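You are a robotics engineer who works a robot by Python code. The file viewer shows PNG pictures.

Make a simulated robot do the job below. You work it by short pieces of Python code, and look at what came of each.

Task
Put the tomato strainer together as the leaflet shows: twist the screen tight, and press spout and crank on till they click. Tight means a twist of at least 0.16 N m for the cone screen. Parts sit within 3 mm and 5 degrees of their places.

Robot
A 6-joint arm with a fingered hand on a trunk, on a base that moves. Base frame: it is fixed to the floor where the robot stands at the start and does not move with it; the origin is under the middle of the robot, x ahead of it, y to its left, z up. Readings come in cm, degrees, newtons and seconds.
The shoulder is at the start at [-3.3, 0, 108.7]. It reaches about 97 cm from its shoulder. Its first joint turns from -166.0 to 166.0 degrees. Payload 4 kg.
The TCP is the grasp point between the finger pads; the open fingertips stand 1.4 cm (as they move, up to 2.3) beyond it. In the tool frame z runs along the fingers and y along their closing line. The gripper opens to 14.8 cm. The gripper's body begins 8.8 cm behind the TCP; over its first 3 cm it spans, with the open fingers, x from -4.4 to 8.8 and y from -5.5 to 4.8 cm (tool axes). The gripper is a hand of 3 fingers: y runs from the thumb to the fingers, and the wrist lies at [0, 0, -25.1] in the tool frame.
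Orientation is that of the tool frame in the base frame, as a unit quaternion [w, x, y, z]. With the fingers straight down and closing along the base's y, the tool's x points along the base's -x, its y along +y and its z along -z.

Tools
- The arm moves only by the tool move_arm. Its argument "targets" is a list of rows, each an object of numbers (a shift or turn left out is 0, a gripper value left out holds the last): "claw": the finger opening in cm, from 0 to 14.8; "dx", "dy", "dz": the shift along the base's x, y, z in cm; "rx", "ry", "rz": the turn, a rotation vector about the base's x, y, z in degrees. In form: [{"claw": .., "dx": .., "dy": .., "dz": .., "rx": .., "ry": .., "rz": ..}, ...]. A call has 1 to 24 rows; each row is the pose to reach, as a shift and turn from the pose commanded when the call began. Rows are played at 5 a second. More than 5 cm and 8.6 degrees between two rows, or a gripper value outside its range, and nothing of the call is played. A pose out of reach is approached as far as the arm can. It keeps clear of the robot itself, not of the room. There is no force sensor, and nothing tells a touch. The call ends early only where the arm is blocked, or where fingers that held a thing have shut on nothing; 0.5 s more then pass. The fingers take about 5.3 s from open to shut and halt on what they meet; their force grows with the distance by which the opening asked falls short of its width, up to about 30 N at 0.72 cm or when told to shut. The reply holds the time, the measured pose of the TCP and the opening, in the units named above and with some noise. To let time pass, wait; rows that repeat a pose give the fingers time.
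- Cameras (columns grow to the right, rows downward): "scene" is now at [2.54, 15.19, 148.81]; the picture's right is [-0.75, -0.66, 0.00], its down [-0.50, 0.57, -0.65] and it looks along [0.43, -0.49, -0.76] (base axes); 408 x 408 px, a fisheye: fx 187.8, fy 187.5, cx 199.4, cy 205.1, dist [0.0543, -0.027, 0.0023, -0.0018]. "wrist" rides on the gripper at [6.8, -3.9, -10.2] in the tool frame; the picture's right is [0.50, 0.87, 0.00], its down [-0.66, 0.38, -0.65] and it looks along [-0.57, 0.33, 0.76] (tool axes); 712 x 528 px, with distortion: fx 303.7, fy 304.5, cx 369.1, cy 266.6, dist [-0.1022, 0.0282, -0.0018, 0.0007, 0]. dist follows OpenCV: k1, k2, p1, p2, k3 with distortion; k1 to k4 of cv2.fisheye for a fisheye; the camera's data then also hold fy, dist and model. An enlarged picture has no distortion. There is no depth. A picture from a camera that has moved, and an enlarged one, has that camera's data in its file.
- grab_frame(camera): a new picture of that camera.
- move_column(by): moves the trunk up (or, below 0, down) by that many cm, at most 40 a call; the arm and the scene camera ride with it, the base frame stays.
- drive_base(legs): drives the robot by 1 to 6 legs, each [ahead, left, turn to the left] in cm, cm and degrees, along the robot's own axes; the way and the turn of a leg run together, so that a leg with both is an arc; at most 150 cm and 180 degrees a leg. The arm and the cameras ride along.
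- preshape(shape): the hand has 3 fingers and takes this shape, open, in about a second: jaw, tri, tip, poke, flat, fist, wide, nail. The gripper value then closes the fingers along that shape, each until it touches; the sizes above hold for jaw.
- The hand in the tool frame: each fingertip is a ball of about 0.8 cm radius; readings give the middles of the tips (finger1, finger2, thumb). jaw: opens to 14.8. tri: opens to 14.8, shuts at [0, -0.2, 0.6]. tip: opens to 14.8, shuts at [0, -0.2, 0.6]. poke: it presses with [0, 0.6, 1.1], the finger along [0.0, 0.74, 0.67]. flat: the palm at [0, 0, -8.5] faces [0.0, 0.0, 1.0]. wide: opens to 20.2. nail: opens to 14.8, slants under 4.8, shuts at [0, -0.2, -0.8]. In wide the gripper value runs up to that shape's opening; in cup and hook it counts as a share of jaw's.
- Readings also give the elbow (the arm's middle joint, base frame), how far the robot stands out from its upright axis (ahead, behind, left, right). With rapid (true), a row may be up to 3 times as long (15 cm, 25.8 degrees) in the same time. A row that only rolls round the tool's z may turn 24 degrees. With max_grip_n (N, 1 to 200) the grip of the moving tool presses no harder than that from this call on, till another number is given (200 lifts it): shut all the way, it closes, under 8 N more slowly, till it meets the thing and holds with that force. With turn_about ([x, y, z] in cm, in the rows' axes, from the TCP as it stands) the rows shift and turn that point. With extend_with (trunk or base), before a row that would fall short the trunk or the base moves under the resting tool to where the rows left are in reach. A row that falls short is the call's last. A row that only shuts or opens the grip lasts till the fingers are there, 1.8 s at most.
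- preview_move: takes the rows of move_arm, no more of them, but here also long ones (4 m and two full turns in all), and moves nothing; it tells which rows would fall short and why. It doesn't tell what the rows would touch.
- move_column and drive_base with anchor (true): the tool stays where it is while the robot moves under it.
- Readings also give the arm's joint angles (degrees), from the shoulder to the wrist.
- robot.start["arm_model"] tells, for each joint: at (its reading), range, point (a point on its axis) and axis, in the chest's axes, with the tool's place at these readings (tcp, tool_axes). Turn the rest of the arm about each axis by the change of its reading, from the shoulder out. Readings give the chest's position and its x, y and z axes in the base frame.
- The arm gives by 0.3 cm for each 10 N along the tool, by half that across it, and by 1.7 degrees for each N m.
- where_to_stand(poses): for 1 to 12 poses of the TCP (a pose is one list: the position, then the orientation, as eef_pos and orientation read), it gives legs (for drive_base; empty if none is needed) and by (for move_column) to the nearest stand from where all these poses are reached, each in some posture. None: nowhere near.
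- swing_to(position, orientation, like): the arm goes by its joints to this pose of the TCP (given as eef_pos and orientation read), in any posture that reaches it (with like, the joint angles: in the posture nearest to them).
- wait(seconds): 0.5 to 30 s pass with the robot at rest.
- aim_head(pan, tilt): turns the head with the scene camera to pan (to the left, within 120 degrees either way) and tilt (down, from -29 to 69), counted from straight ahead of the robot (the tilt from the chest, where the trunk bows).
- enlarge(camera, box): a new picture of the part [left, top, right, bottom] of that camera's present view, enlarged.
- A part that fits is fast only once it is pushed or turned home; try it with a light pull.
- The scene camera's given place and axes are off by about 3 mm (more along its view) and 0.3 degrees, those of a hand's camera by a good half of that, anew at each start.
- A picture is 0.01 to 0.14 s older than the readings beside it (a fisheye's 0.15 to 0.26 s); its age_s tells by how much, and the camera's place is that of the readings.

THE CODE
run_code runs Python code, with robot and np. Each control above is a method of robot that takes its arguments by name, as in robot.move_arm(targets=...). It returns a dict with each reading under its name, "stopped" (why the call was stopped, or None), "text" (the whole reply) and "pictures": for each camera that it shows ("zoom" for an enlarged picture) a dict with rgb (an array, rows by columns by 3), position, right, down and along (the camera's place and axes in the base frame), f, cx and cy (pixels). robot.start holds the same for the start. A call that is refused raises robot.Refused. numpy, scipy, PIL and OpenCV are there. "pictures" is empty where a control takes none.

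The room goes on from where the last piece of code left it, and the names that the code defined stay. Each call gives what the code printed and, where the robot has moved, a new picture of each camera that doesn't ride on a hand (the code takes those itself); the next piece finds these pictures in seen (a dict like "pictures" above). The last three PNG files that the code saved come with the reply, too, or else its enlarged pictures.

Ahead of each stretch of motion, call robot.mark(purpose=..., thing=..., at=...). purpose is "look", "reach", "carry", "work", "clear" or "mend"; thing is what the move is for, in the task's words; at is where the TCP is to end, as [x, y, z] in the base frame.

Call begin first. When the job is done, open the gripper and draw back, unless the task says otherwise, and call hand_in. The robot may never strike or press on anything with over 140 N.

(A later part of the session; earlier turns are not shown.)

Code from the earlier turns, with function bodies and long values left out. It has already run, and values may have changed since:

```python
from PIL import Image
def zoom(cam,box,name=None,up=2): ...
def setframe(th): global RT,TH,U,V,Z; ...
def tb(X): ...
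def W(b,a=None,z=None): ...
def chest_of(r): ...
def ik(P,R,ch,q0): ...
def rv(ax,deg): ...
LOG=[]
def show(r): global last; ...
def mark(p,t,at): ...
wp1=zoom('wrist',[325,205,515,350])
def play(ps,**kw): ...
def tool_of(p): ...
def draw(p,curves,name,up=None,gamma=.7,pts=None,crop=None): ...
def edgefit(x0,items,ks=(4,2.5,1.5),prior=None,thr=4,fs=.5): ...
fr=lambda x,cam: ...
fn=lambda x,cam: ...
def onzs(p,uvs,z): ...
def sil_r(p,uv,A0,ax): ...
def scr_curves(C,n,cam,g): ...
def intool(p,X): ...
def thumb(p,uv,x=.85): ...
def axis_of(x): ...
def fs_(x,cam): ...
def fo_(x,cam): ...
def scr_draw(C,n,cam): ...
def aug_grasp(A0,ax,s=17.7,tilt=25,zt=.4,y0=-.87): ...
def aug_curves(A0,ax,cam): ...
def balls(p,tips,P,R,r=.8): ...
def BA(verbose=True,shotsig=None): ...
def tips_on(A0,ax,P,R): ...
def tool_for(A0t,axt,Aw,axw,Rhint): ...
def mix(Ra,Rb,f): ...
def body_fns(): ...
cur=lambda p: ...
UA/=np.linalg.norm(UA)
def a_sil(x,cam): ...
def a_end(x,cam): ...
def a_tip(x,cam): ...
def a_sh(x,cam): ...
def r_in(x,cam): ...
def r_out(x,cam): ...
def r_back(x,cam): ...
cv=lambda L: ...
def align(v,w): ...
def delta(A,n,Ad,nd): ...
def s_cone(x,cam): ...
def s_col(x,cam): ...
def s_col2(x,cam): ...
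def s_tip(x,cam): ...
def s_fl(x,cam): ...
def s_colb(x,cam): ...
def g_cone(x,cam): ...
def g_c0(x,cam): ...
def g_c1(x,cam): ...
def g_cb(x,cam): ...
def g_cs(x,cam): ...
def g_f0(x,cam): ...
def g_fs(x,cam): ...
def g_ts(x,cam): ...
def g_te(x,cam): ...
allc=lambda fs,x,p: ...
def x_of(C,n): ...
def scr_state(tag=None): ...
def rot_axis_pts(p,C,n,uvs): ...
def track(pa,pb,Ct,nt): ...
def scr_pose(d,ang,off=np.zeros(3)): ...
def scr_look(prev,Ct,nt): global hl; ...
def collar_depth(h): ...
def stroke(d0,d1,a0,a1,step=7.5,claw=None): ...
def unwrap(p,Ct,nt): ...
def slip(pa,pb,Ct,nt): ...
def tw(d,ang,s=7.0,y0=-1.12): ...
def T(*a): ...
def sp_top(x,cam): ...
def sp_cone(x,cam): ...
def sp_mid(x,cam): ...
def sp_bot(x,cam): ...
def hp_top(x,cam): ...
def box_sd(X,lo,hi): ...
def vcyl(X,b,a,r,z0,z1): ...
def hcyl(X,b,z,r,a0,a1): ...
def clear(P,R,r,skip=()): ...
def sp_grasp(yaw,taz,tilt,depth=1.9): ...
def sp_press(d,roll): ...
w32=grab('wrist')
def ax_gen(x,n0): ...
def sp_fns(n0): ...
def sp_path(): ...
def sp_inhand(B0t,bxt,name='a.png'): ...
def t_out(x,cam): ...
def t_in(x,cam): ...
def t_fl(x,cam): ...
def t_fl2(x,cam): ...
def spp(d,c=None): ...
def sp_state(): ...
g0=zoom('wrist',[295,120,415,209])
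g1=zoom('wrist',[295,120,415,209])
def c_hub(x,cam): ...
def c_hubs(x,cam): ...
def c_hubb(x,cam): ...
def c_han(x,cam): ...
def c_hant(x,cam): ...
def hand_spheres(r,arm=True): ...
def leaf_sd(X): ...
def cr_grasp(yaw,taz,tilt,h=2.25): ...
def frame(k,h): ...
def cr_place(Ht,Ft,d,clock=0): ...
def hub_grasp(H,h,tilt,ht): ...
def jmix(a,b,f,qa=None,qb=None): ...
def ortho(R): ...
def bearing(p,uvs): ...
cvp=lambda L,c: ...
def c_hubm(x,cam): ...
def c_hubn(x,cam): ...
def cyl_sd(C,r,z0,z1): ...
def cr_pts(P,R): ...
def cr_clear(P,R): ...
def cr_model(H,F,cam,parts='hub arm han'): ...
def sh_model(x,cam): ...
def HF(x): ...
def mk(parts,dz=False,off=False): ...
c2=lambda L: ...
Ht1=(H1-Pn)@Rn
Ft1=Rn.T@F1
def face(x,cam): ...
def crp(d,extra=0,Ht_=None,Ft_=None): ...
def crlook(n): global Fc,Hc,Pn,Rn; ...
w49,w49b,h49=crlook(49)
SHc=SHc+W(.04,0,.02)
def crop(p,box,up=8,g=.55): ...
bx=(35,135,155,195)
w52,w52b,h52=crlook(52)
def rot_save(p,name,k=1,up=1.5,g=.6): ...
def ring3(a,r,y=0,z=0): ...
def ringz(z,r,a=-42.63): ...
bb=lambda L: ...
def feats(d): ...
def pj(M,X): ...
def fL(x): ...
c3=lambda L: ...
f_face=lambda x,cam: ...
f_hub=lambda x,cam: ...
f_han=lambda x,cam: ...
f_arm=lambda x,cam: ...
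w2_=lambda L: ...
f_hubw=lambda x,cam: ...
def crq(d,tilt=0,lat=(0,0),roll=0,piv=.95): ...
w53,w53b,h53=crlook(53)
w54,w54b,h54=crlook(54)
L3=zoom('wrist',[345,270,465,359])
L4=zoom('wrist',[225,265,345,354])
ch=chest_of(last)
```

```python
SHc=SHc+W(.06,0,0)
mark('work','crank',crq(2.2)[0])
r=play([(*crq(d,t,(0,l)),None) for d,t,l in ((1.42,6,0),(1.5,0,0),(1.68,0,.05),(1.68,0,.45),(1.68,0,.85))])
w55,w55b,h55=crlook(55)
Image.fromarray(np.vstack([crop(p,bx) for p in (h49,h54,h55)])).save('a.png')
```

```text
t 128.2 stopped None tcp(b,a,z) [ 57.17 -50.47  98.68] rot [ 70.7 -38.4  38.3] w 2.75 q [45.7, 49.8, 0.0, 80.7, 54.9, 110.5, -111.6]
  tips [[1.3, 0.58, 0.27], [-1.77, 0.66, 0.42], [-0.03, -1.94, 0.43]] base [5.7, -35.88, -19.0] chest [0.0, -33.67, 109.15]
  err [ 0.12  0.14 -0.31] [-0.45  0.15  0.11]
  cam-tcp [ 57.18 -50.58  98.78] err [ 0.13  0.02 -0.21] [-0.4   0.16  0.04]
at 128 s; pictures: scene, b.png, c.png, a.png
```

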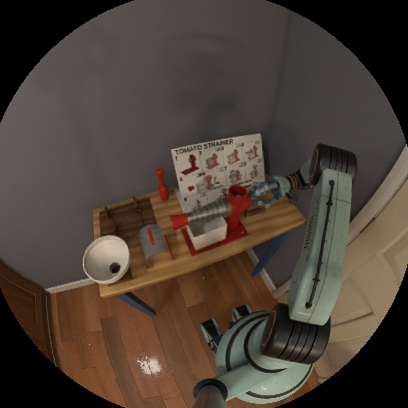

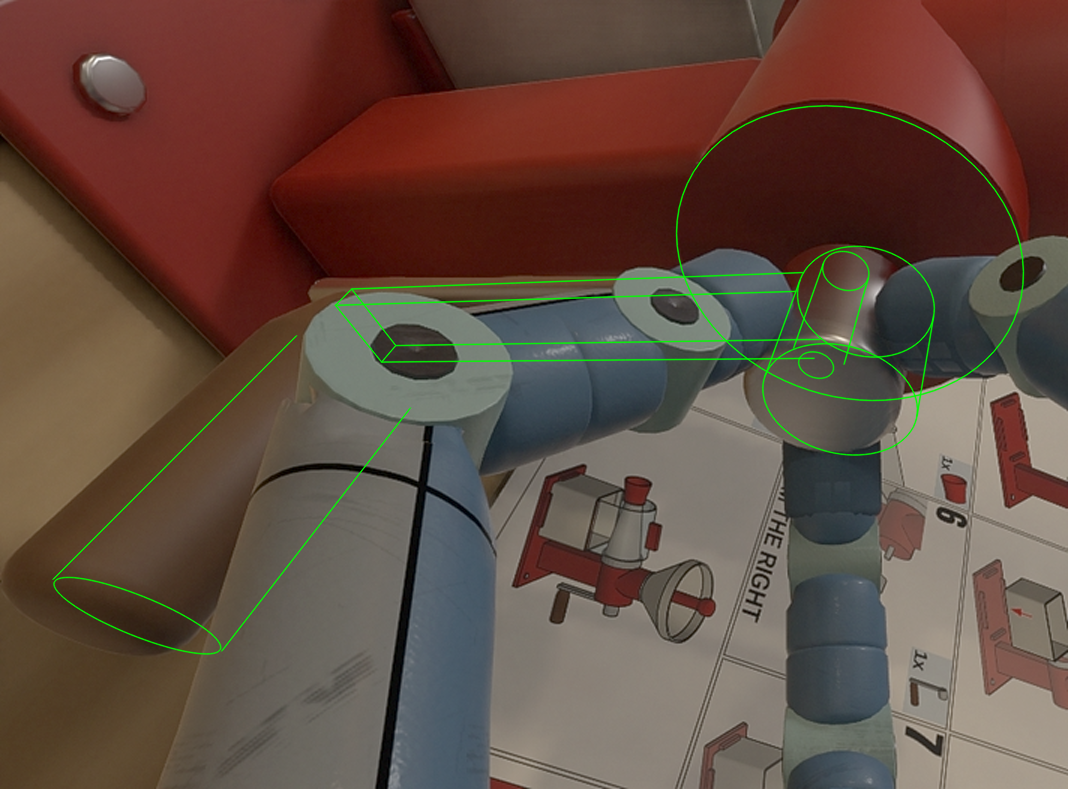

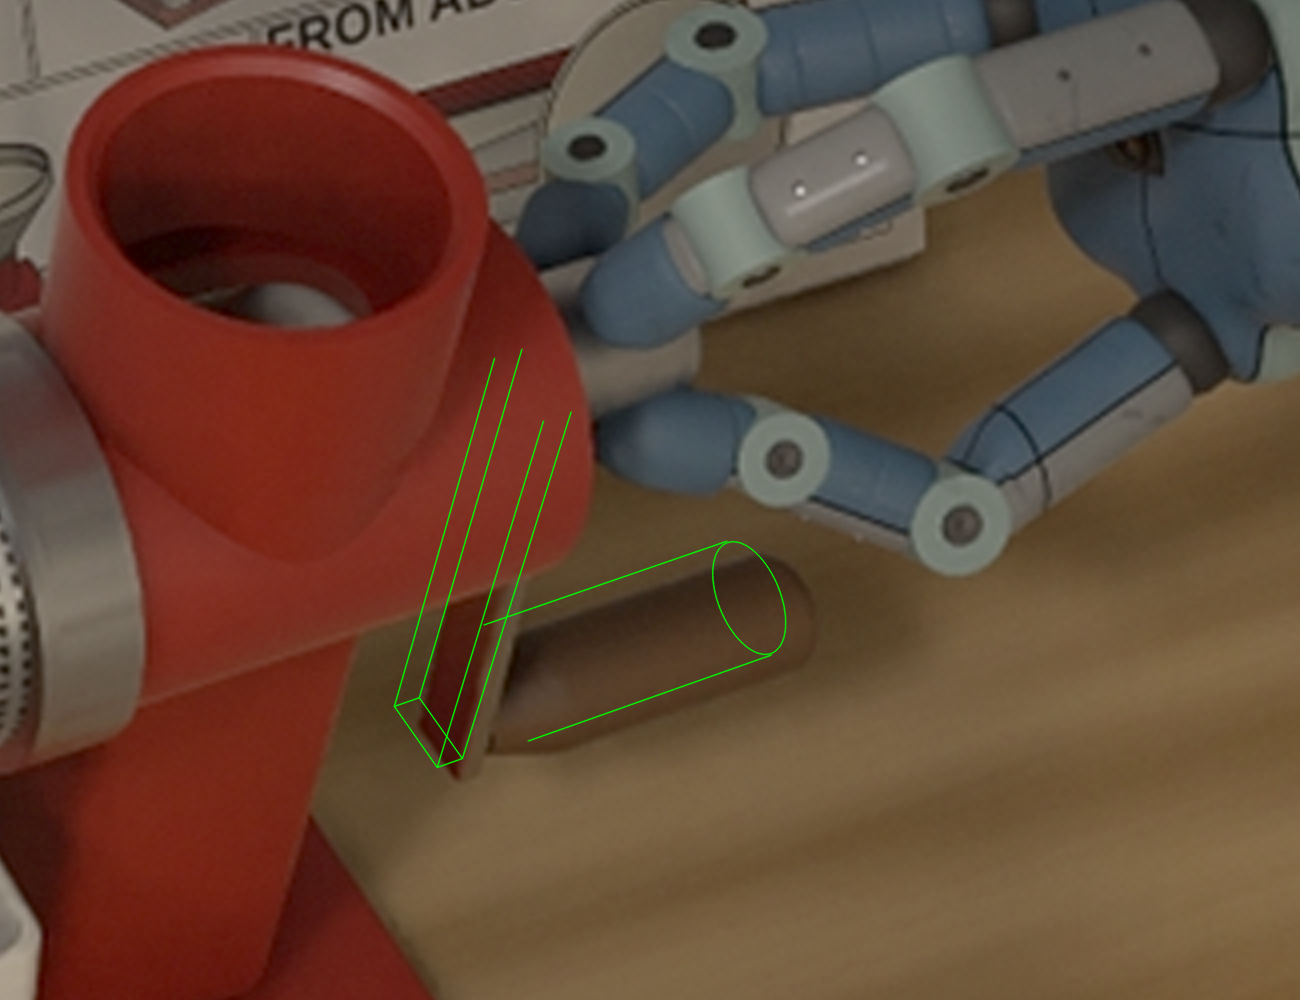

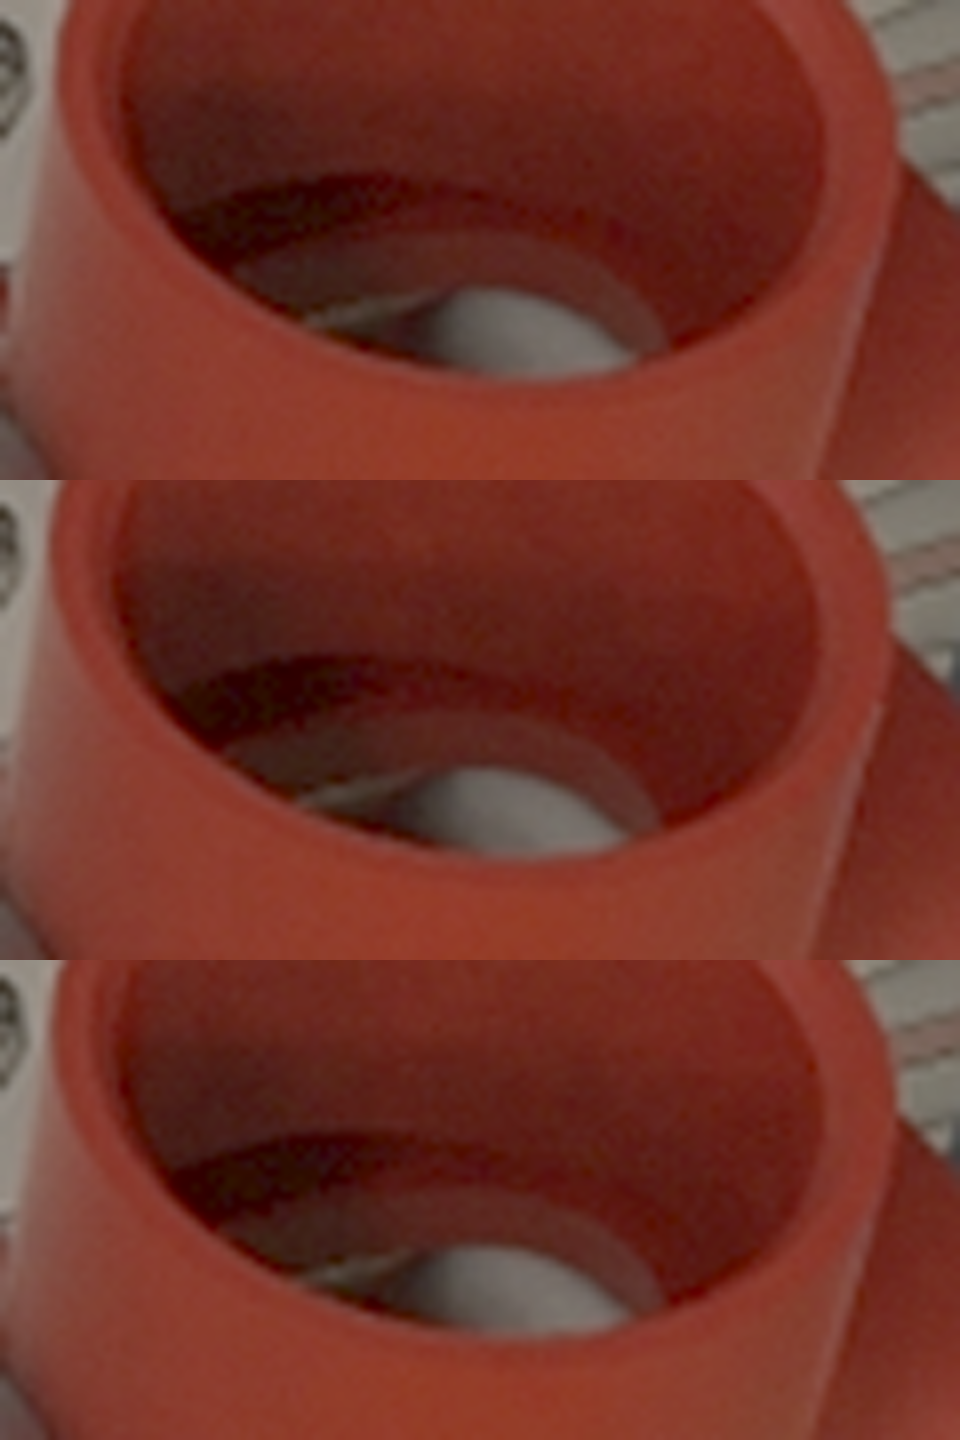

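```python
ro=[-4,-12,-20,-28,-36,-28,-20,-12,-4,0];ds=np.linspace(1.72,2.3,len(ro))
r=play([(*crq(d,0,(0,1.15),a),None) for d,a in zip(ds,ro)])
w56,w56b,h56=crlook(56)
Image.fromarray(np.vstack([crop(p,bx) for p in (h53,h55,h56)])).save('a.png')
```

```text
t 130.6 stopped None tcp(b,a,z) [ 56.95 -50.22  98.87] rot [ 70.5 -38.7  38.5] w 2.86 q [45.5, 49.0, 0.0, 81.7, 55.0, 110.2, -112.1]
  tips [[0.9, 0.43, 0.13], [-2.12, 0.1, 0.42], [0.02, -2.17, 0.52]] base [5.7, -35.88, -19.0] chest [0.0, -33.71, 109.16]
  err [-0.11 -0.23 -0.42] [-0.45 -0.23  0.  ]
  cam-tcp [ 57.23 -50.32  99.  ] err [ 0.18 -0.33 -0.29] [-0.52 -0.17  0.07]
at 131 s; pictures: scene, b.png, c.png, a.png
```

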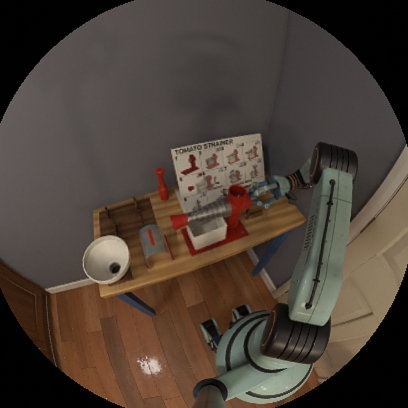

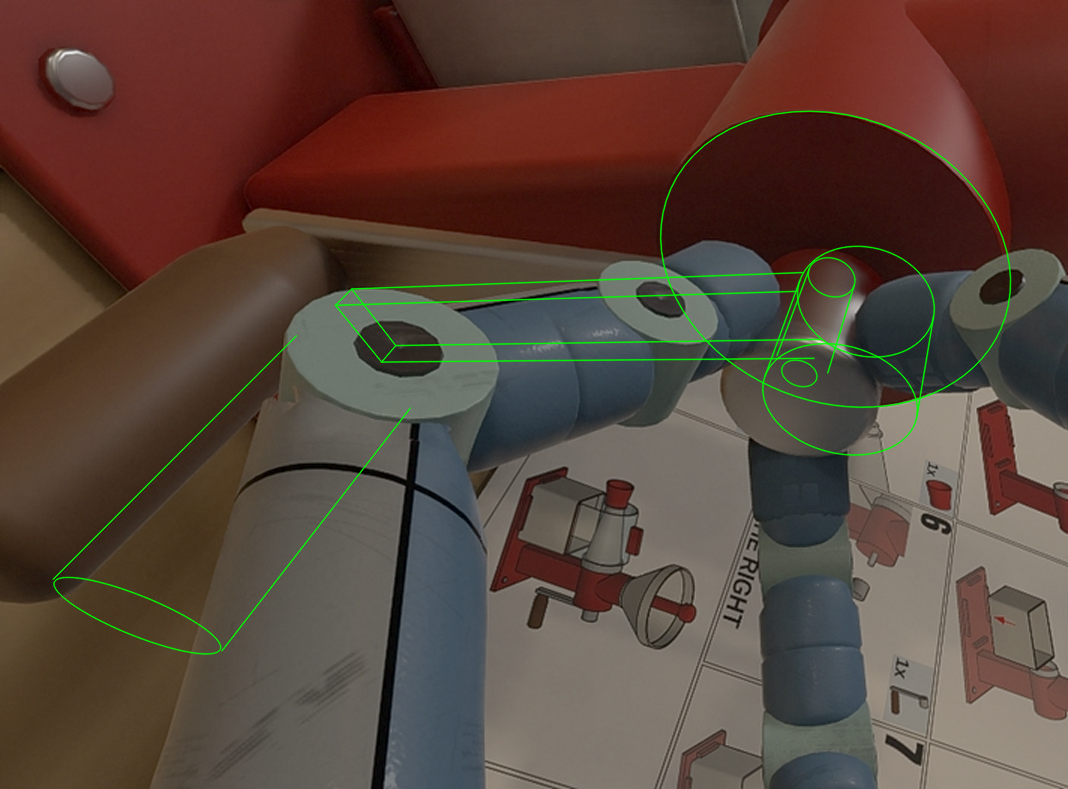

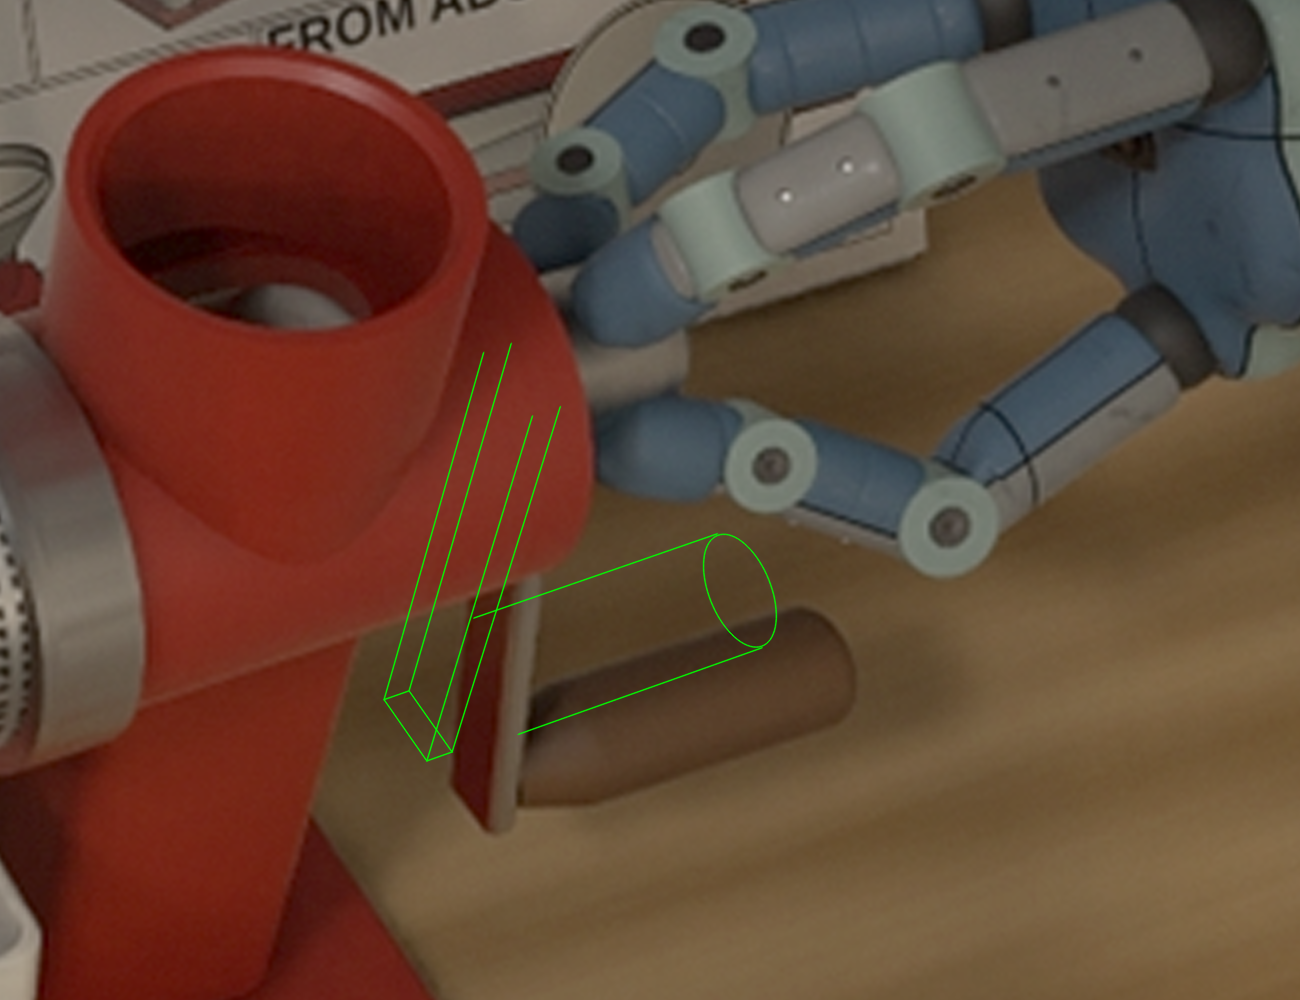

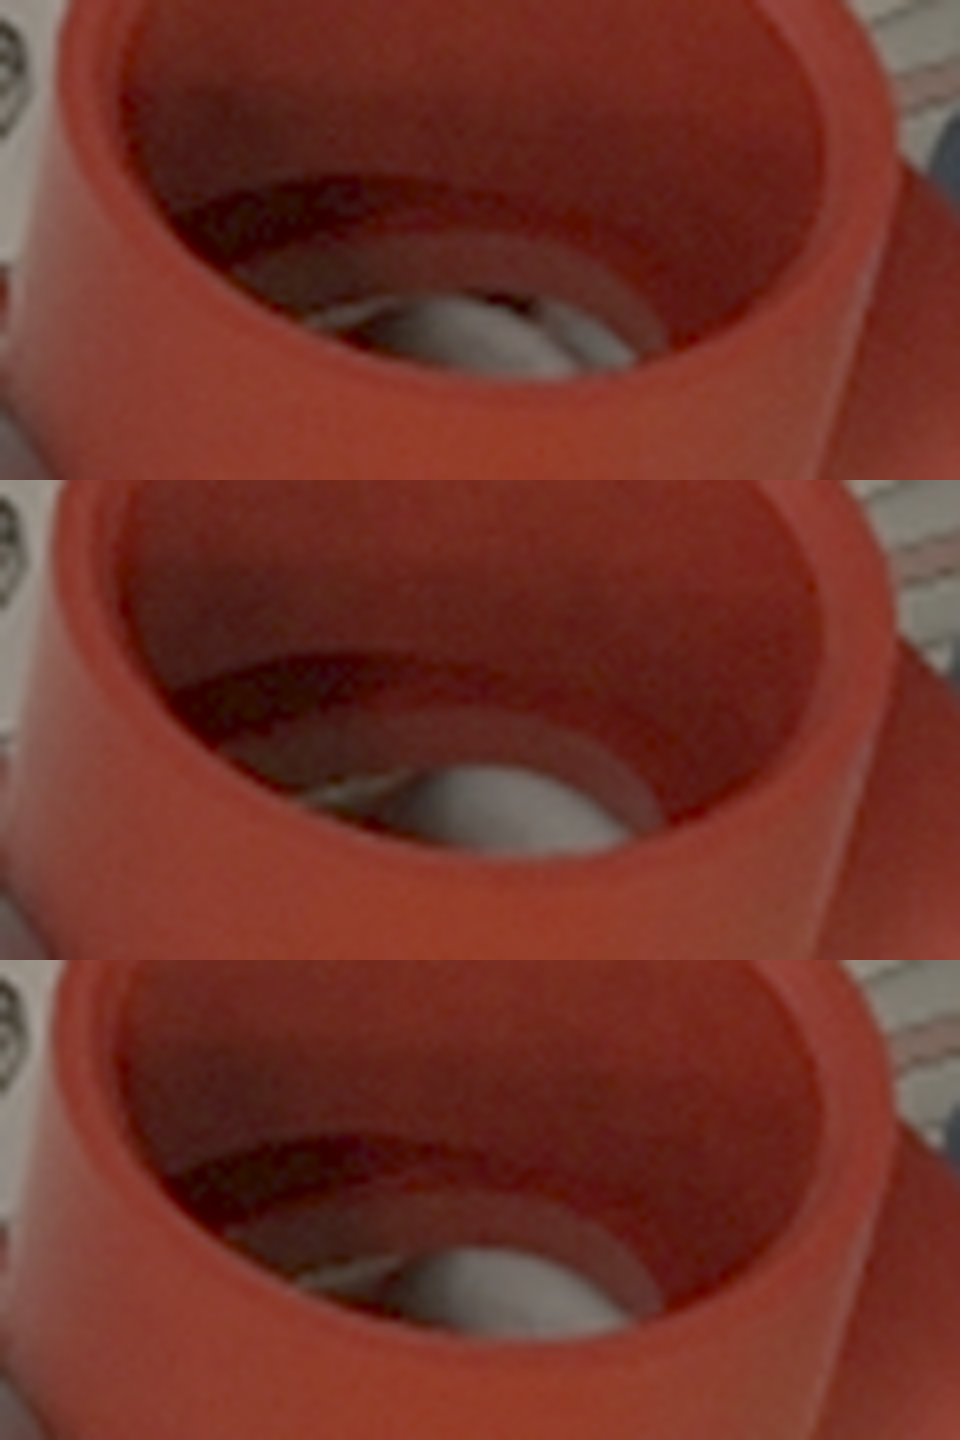

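```python
r=play([(*crq(d,0,(0,1.2),a),None) for d,a in ((2.38,3),(2.46,7),(2.53,10),(2.6,12))])
w57,w57b,h57=crlook(57)
Image.fromarray(np.vstack([crop(p,bx) for p in (h53,h56,h57)])).save('a.png')
```

```text
t 131.7 stopped None tcp(b,a,z) [ 57.21 -49.99  98.95] rot [ 73.6 -28.9  30.6] w 2.82 q [44.6, 49.4, 0.0, 80.0, 53.5, 111.0, -99.8]
  tips [[0.84, 0.67, 0.13], [-2.22, 0.03, 0.48], [-0.06, -2.12, 0.55]] base [5.7, -35.88, -19.0] chest [0.09, -33.74, 109.18]
  err [ 0.15 -0.31 -0.39] [-0.29 -0.36  0.11]
  cam-tcp [ 57.35 -50.05  99.03] err [ 0.29 -0.36 -0.3 ] [-0.35 -0.43  0.09]
at 132 s; pictures: scene, b.png, c.png, a.png
```

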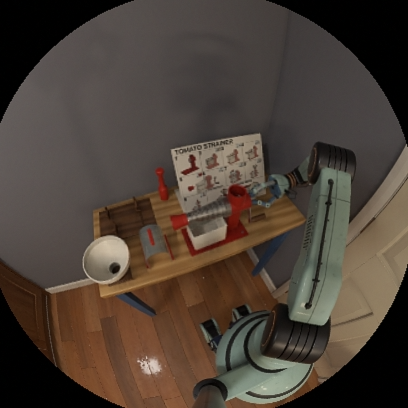

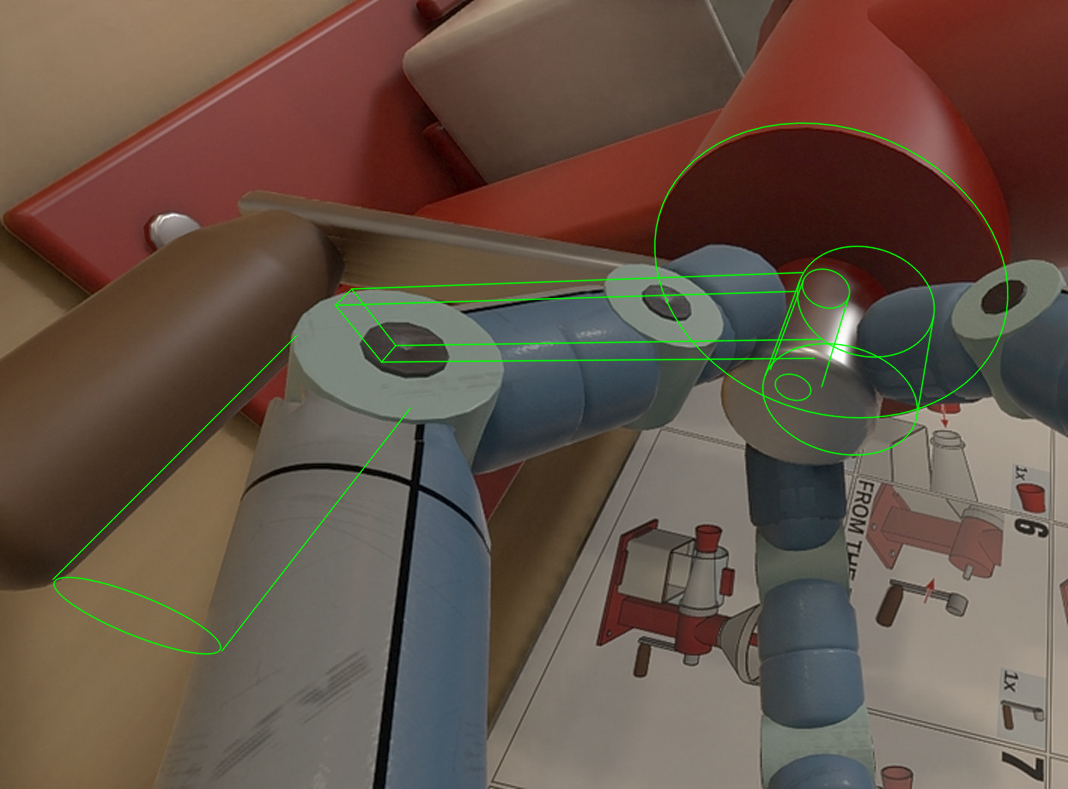

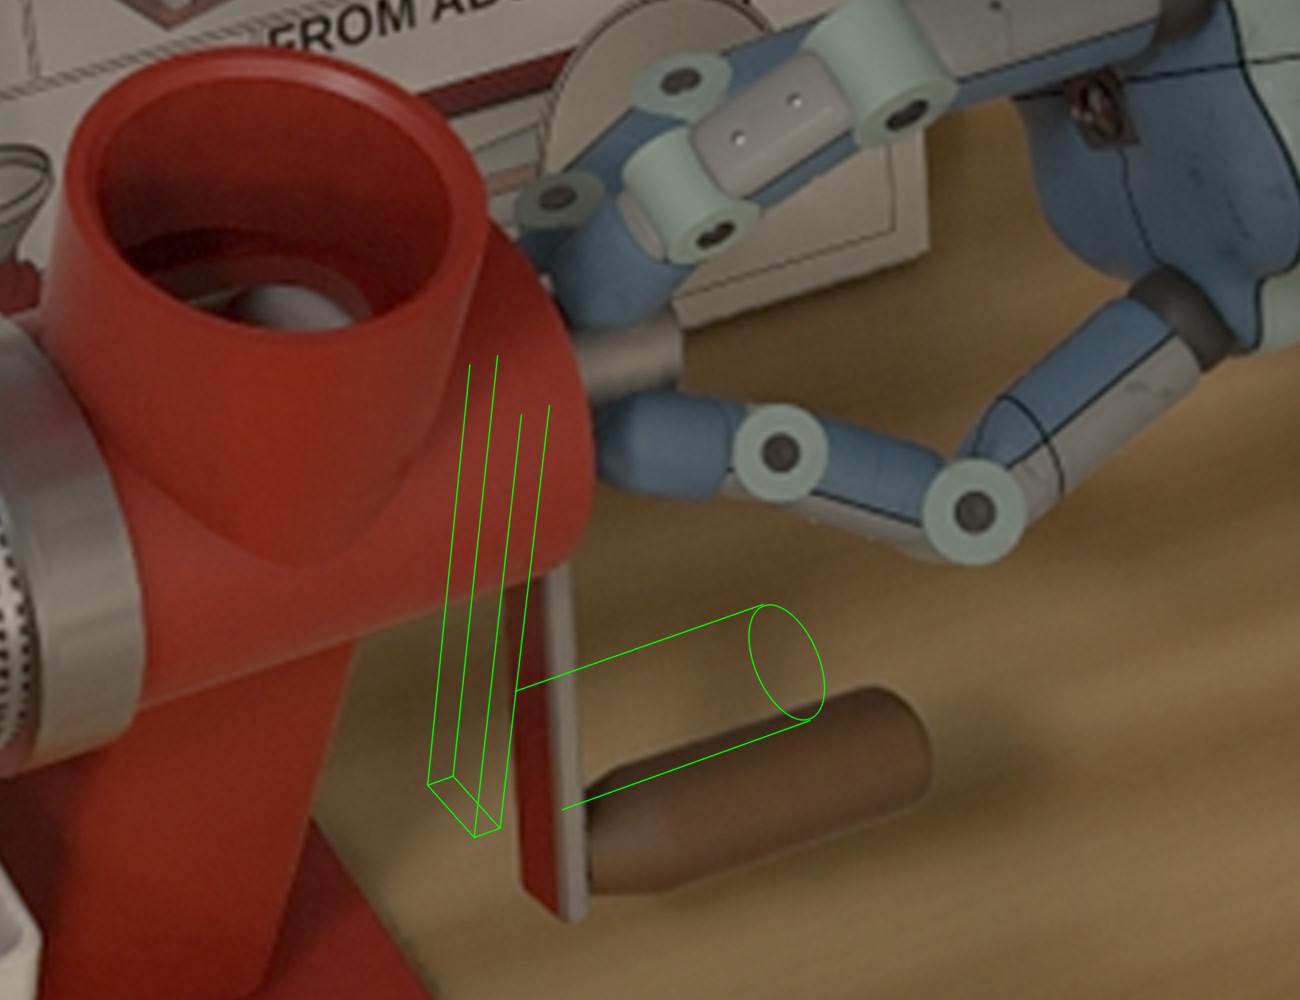

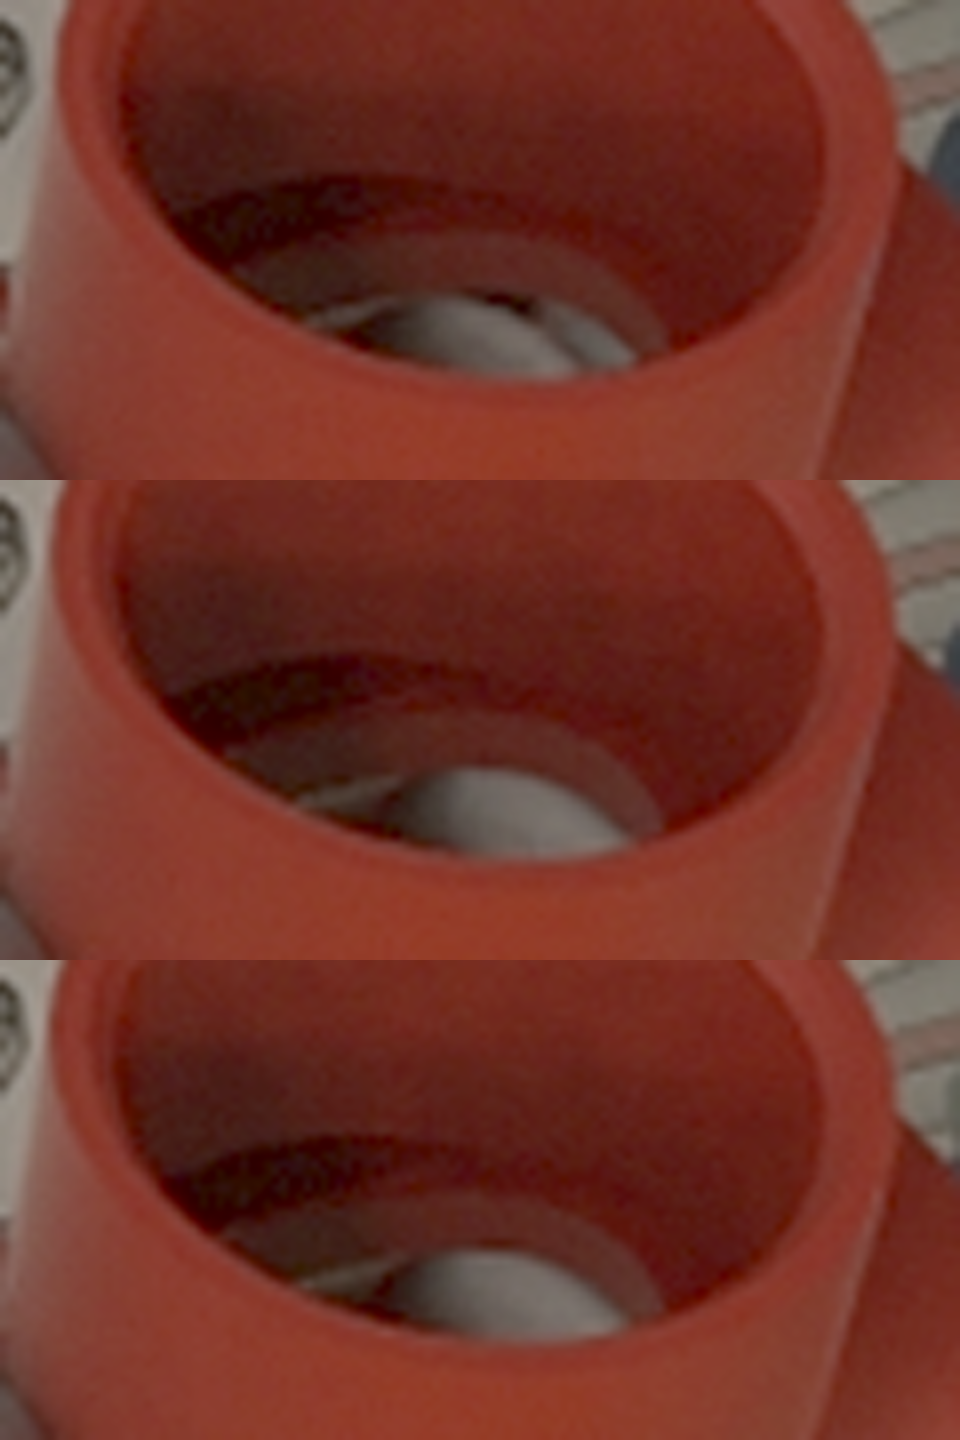

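```python
ro=[7,0,-7,-14,-21];ds=np.linspace(2.62,2.85,len(ro))
r=play([(*crq(d,0,(0,1.2),a),None) for d,a in zip(ds,ro)])
w58,w58b,h58=crlook(58)
Image.fromarray(np.vstack([crop(p,bx) for p in (h53,h57,h58)])).save('a.png')
```

```text
t 133.0 stopped None tcp(b,a,z) [ 56.86 -49.62  98.93] rot [ 64.4 -55.4  52.1] w 2.87 q [46.1, 48.7, 0.0, 85.4, 57.9, 109.5, -133.8]
  tips [[0.81, 0.49, 0.06], [-2.19, 0.02, 0.4], [-0.06, -2.12, 0.55]] base [5.7, -35.88, -19.0] chest [0.05, -33.7, 109.17]
  err [-0.19 -0.19 -0.41] [-0.37  0.28  0.31]
  cam-tcp [ 57.05 -49.75  98.89] err [-0.01 -0.32 -0.45] [-0.43  0.38  0.28]
at 133 s; pictures: scene, b.png, c.png, a.png
```

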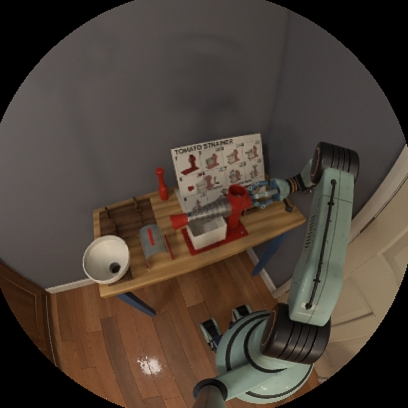

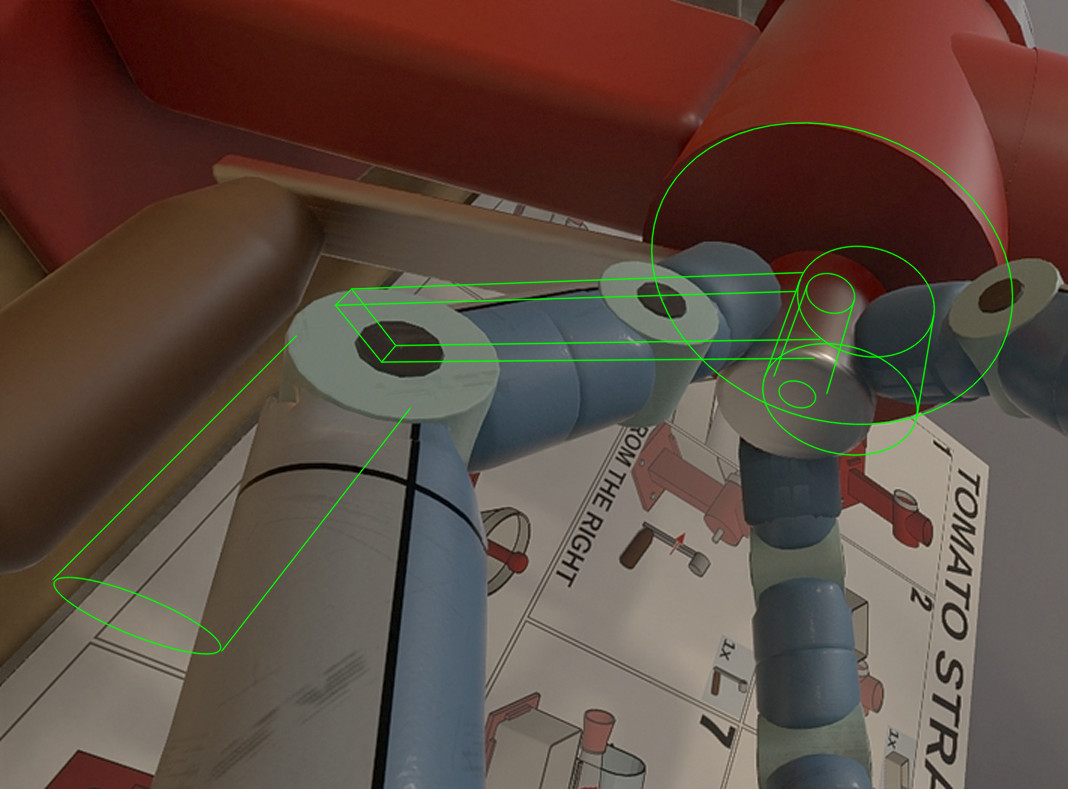

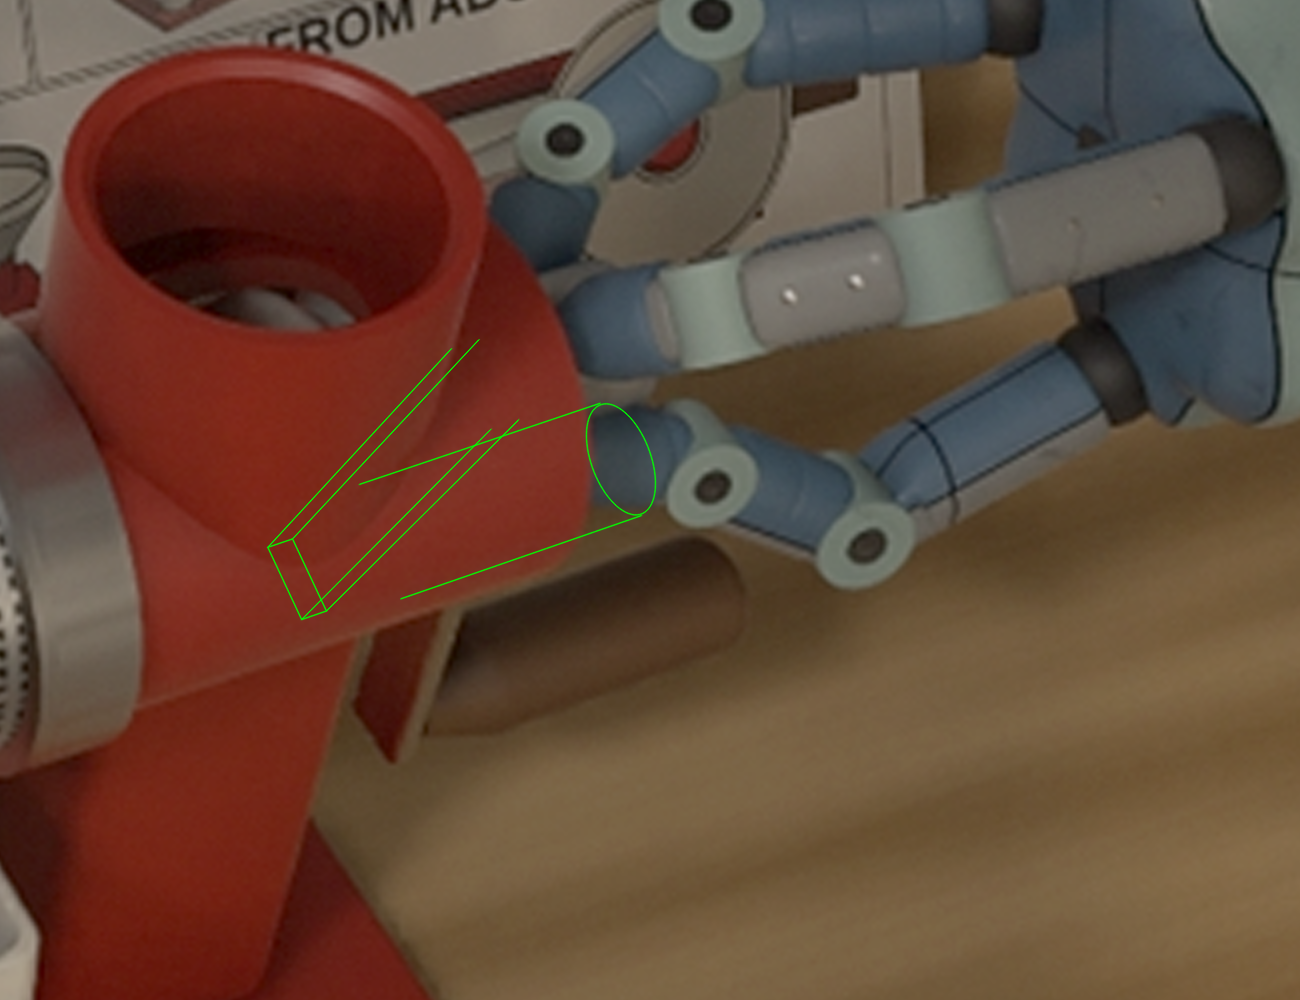

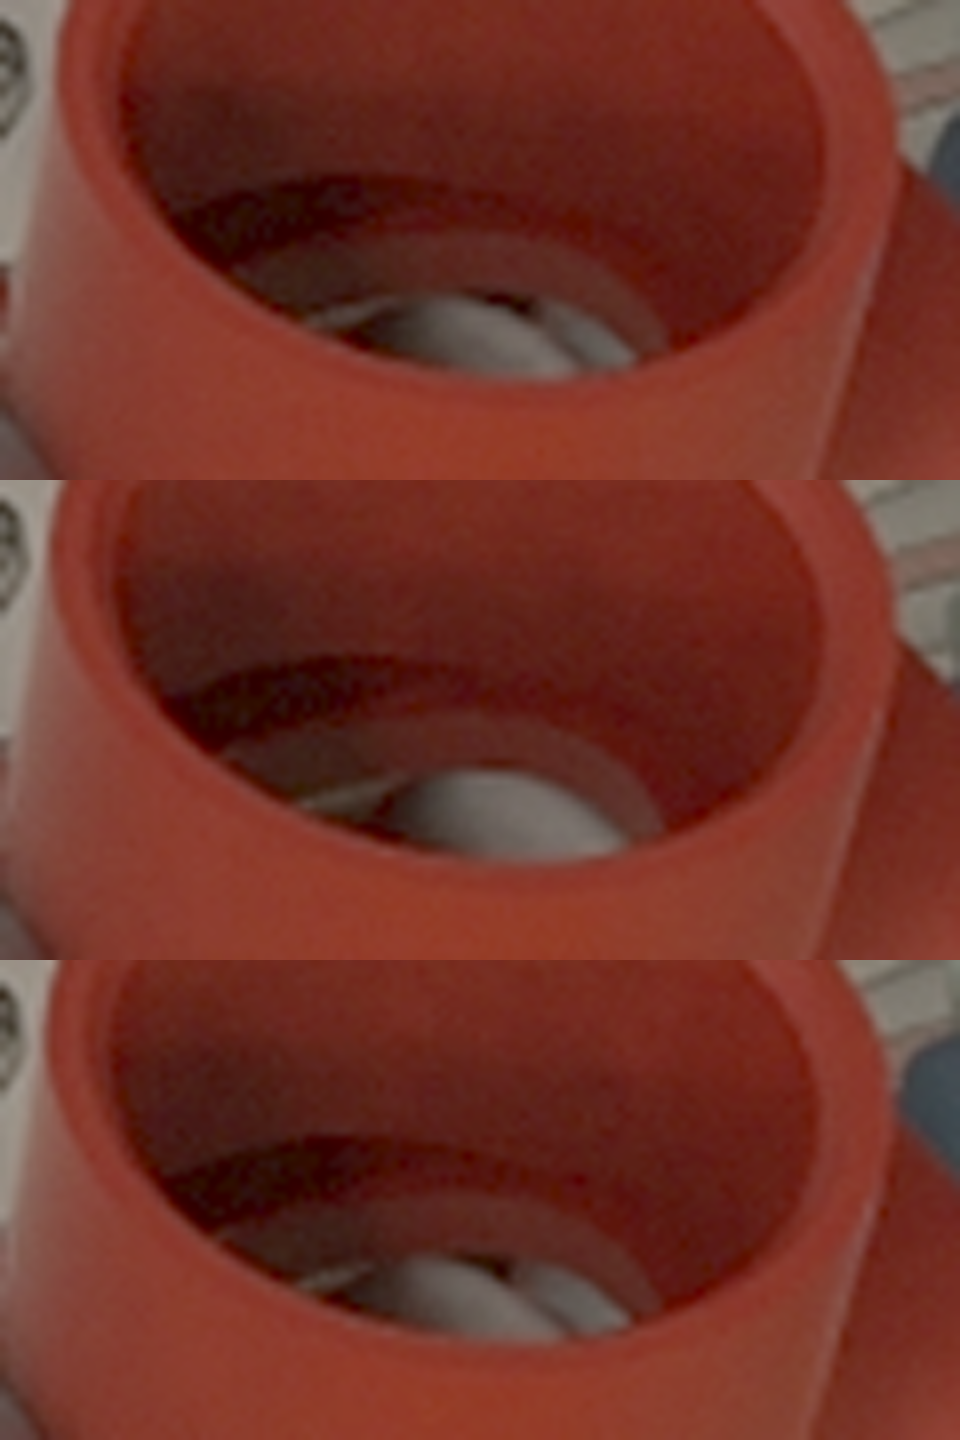

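```python
for l in LOG:
    if 88<l['t']<102: print(l['t'],tb(np.array(l['eef_pos'])).round(2),l['gripper_width'],l['chest position'])
for n in ('w35','w36','w37','w38','w39'):
    p=globals()[n];print(n,'cmd',tb(p['cmd'][0]).round(2),'eef',tb(p['tcp']).round(2),'cam',tb(tool_of(p)[0]).round(2) if 0 else '')
Image.fromarray(np.hstack([crop(g0,(0,0,712,526),1),crop(g1,(0,0,712,526),1)])).save('a.png')
draw(wp1,[],'b.png',up=2,gamma=.5);draw(w32,[],'c.png',up=4,gamma=.5,crop=(600,1000,1600,1700));
```

```text
90.2 [ 59.71 -17.2  100.96] 4.45 [0.05, -33.61, 109.19]
91.8 [ 57.5  -18.44  98.3 ] 4.45 [0.07, -33.61, 109.19]
93.7 [ 57.46 -20.48  98.01] 4.52 [0.07, -33.59, 109.19]
94.7 [ 57.48 -20.79  98.12] 4.56 [0.08, -33.27, 109.12]
95.5 [ 57.44 -20.57  98.09] 4.52 [-0.08, -33.63, 109.15]
97.7 [ 57.44 -18.39 103.71] 7.99 [0.09, -33.52, 109.26]
100.8 [ 58.72 -43.85 108.86] 4.0 [0.11, -33.5, 109.26]
Traceback (most recent call last):
  File "code124", line 4, in <module>
    p=globals()[n];print(n,'cmd',tb(p['cmd'][0]).round(2),'eef',tb(p['tcp']).round(2),'cam',tb(tool_of(p)[0]).round(2) if 0 else '')
                                    ~^^^^^^^
KeyError: 'cmd'
at 133 s; pictures: none, as the robot has not moved
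```

```python
for n in ('w35','w36','w37','g0','w38','g1','w39','g2'):
    p=globals()[n]
    if 'cmd' in p: print(n,'cmd',tb(p['cmd'][0]).round(2),'eef',tb(p['tcp']).round(2))
Image.fromarray(np.hstack([crop(g0,(0,0,712,526),1),crop(g1,(0,0,712,526),1)])).save('a.png')
draw(wp1,[],'b.png',up=2,gamma=.5);draw(w32,[],'c.png',up=4,gamma=.5,crop=(600,1000,1600,1700));
```

```text
at 133 s; pictures: a.png, b.png, c.png
```

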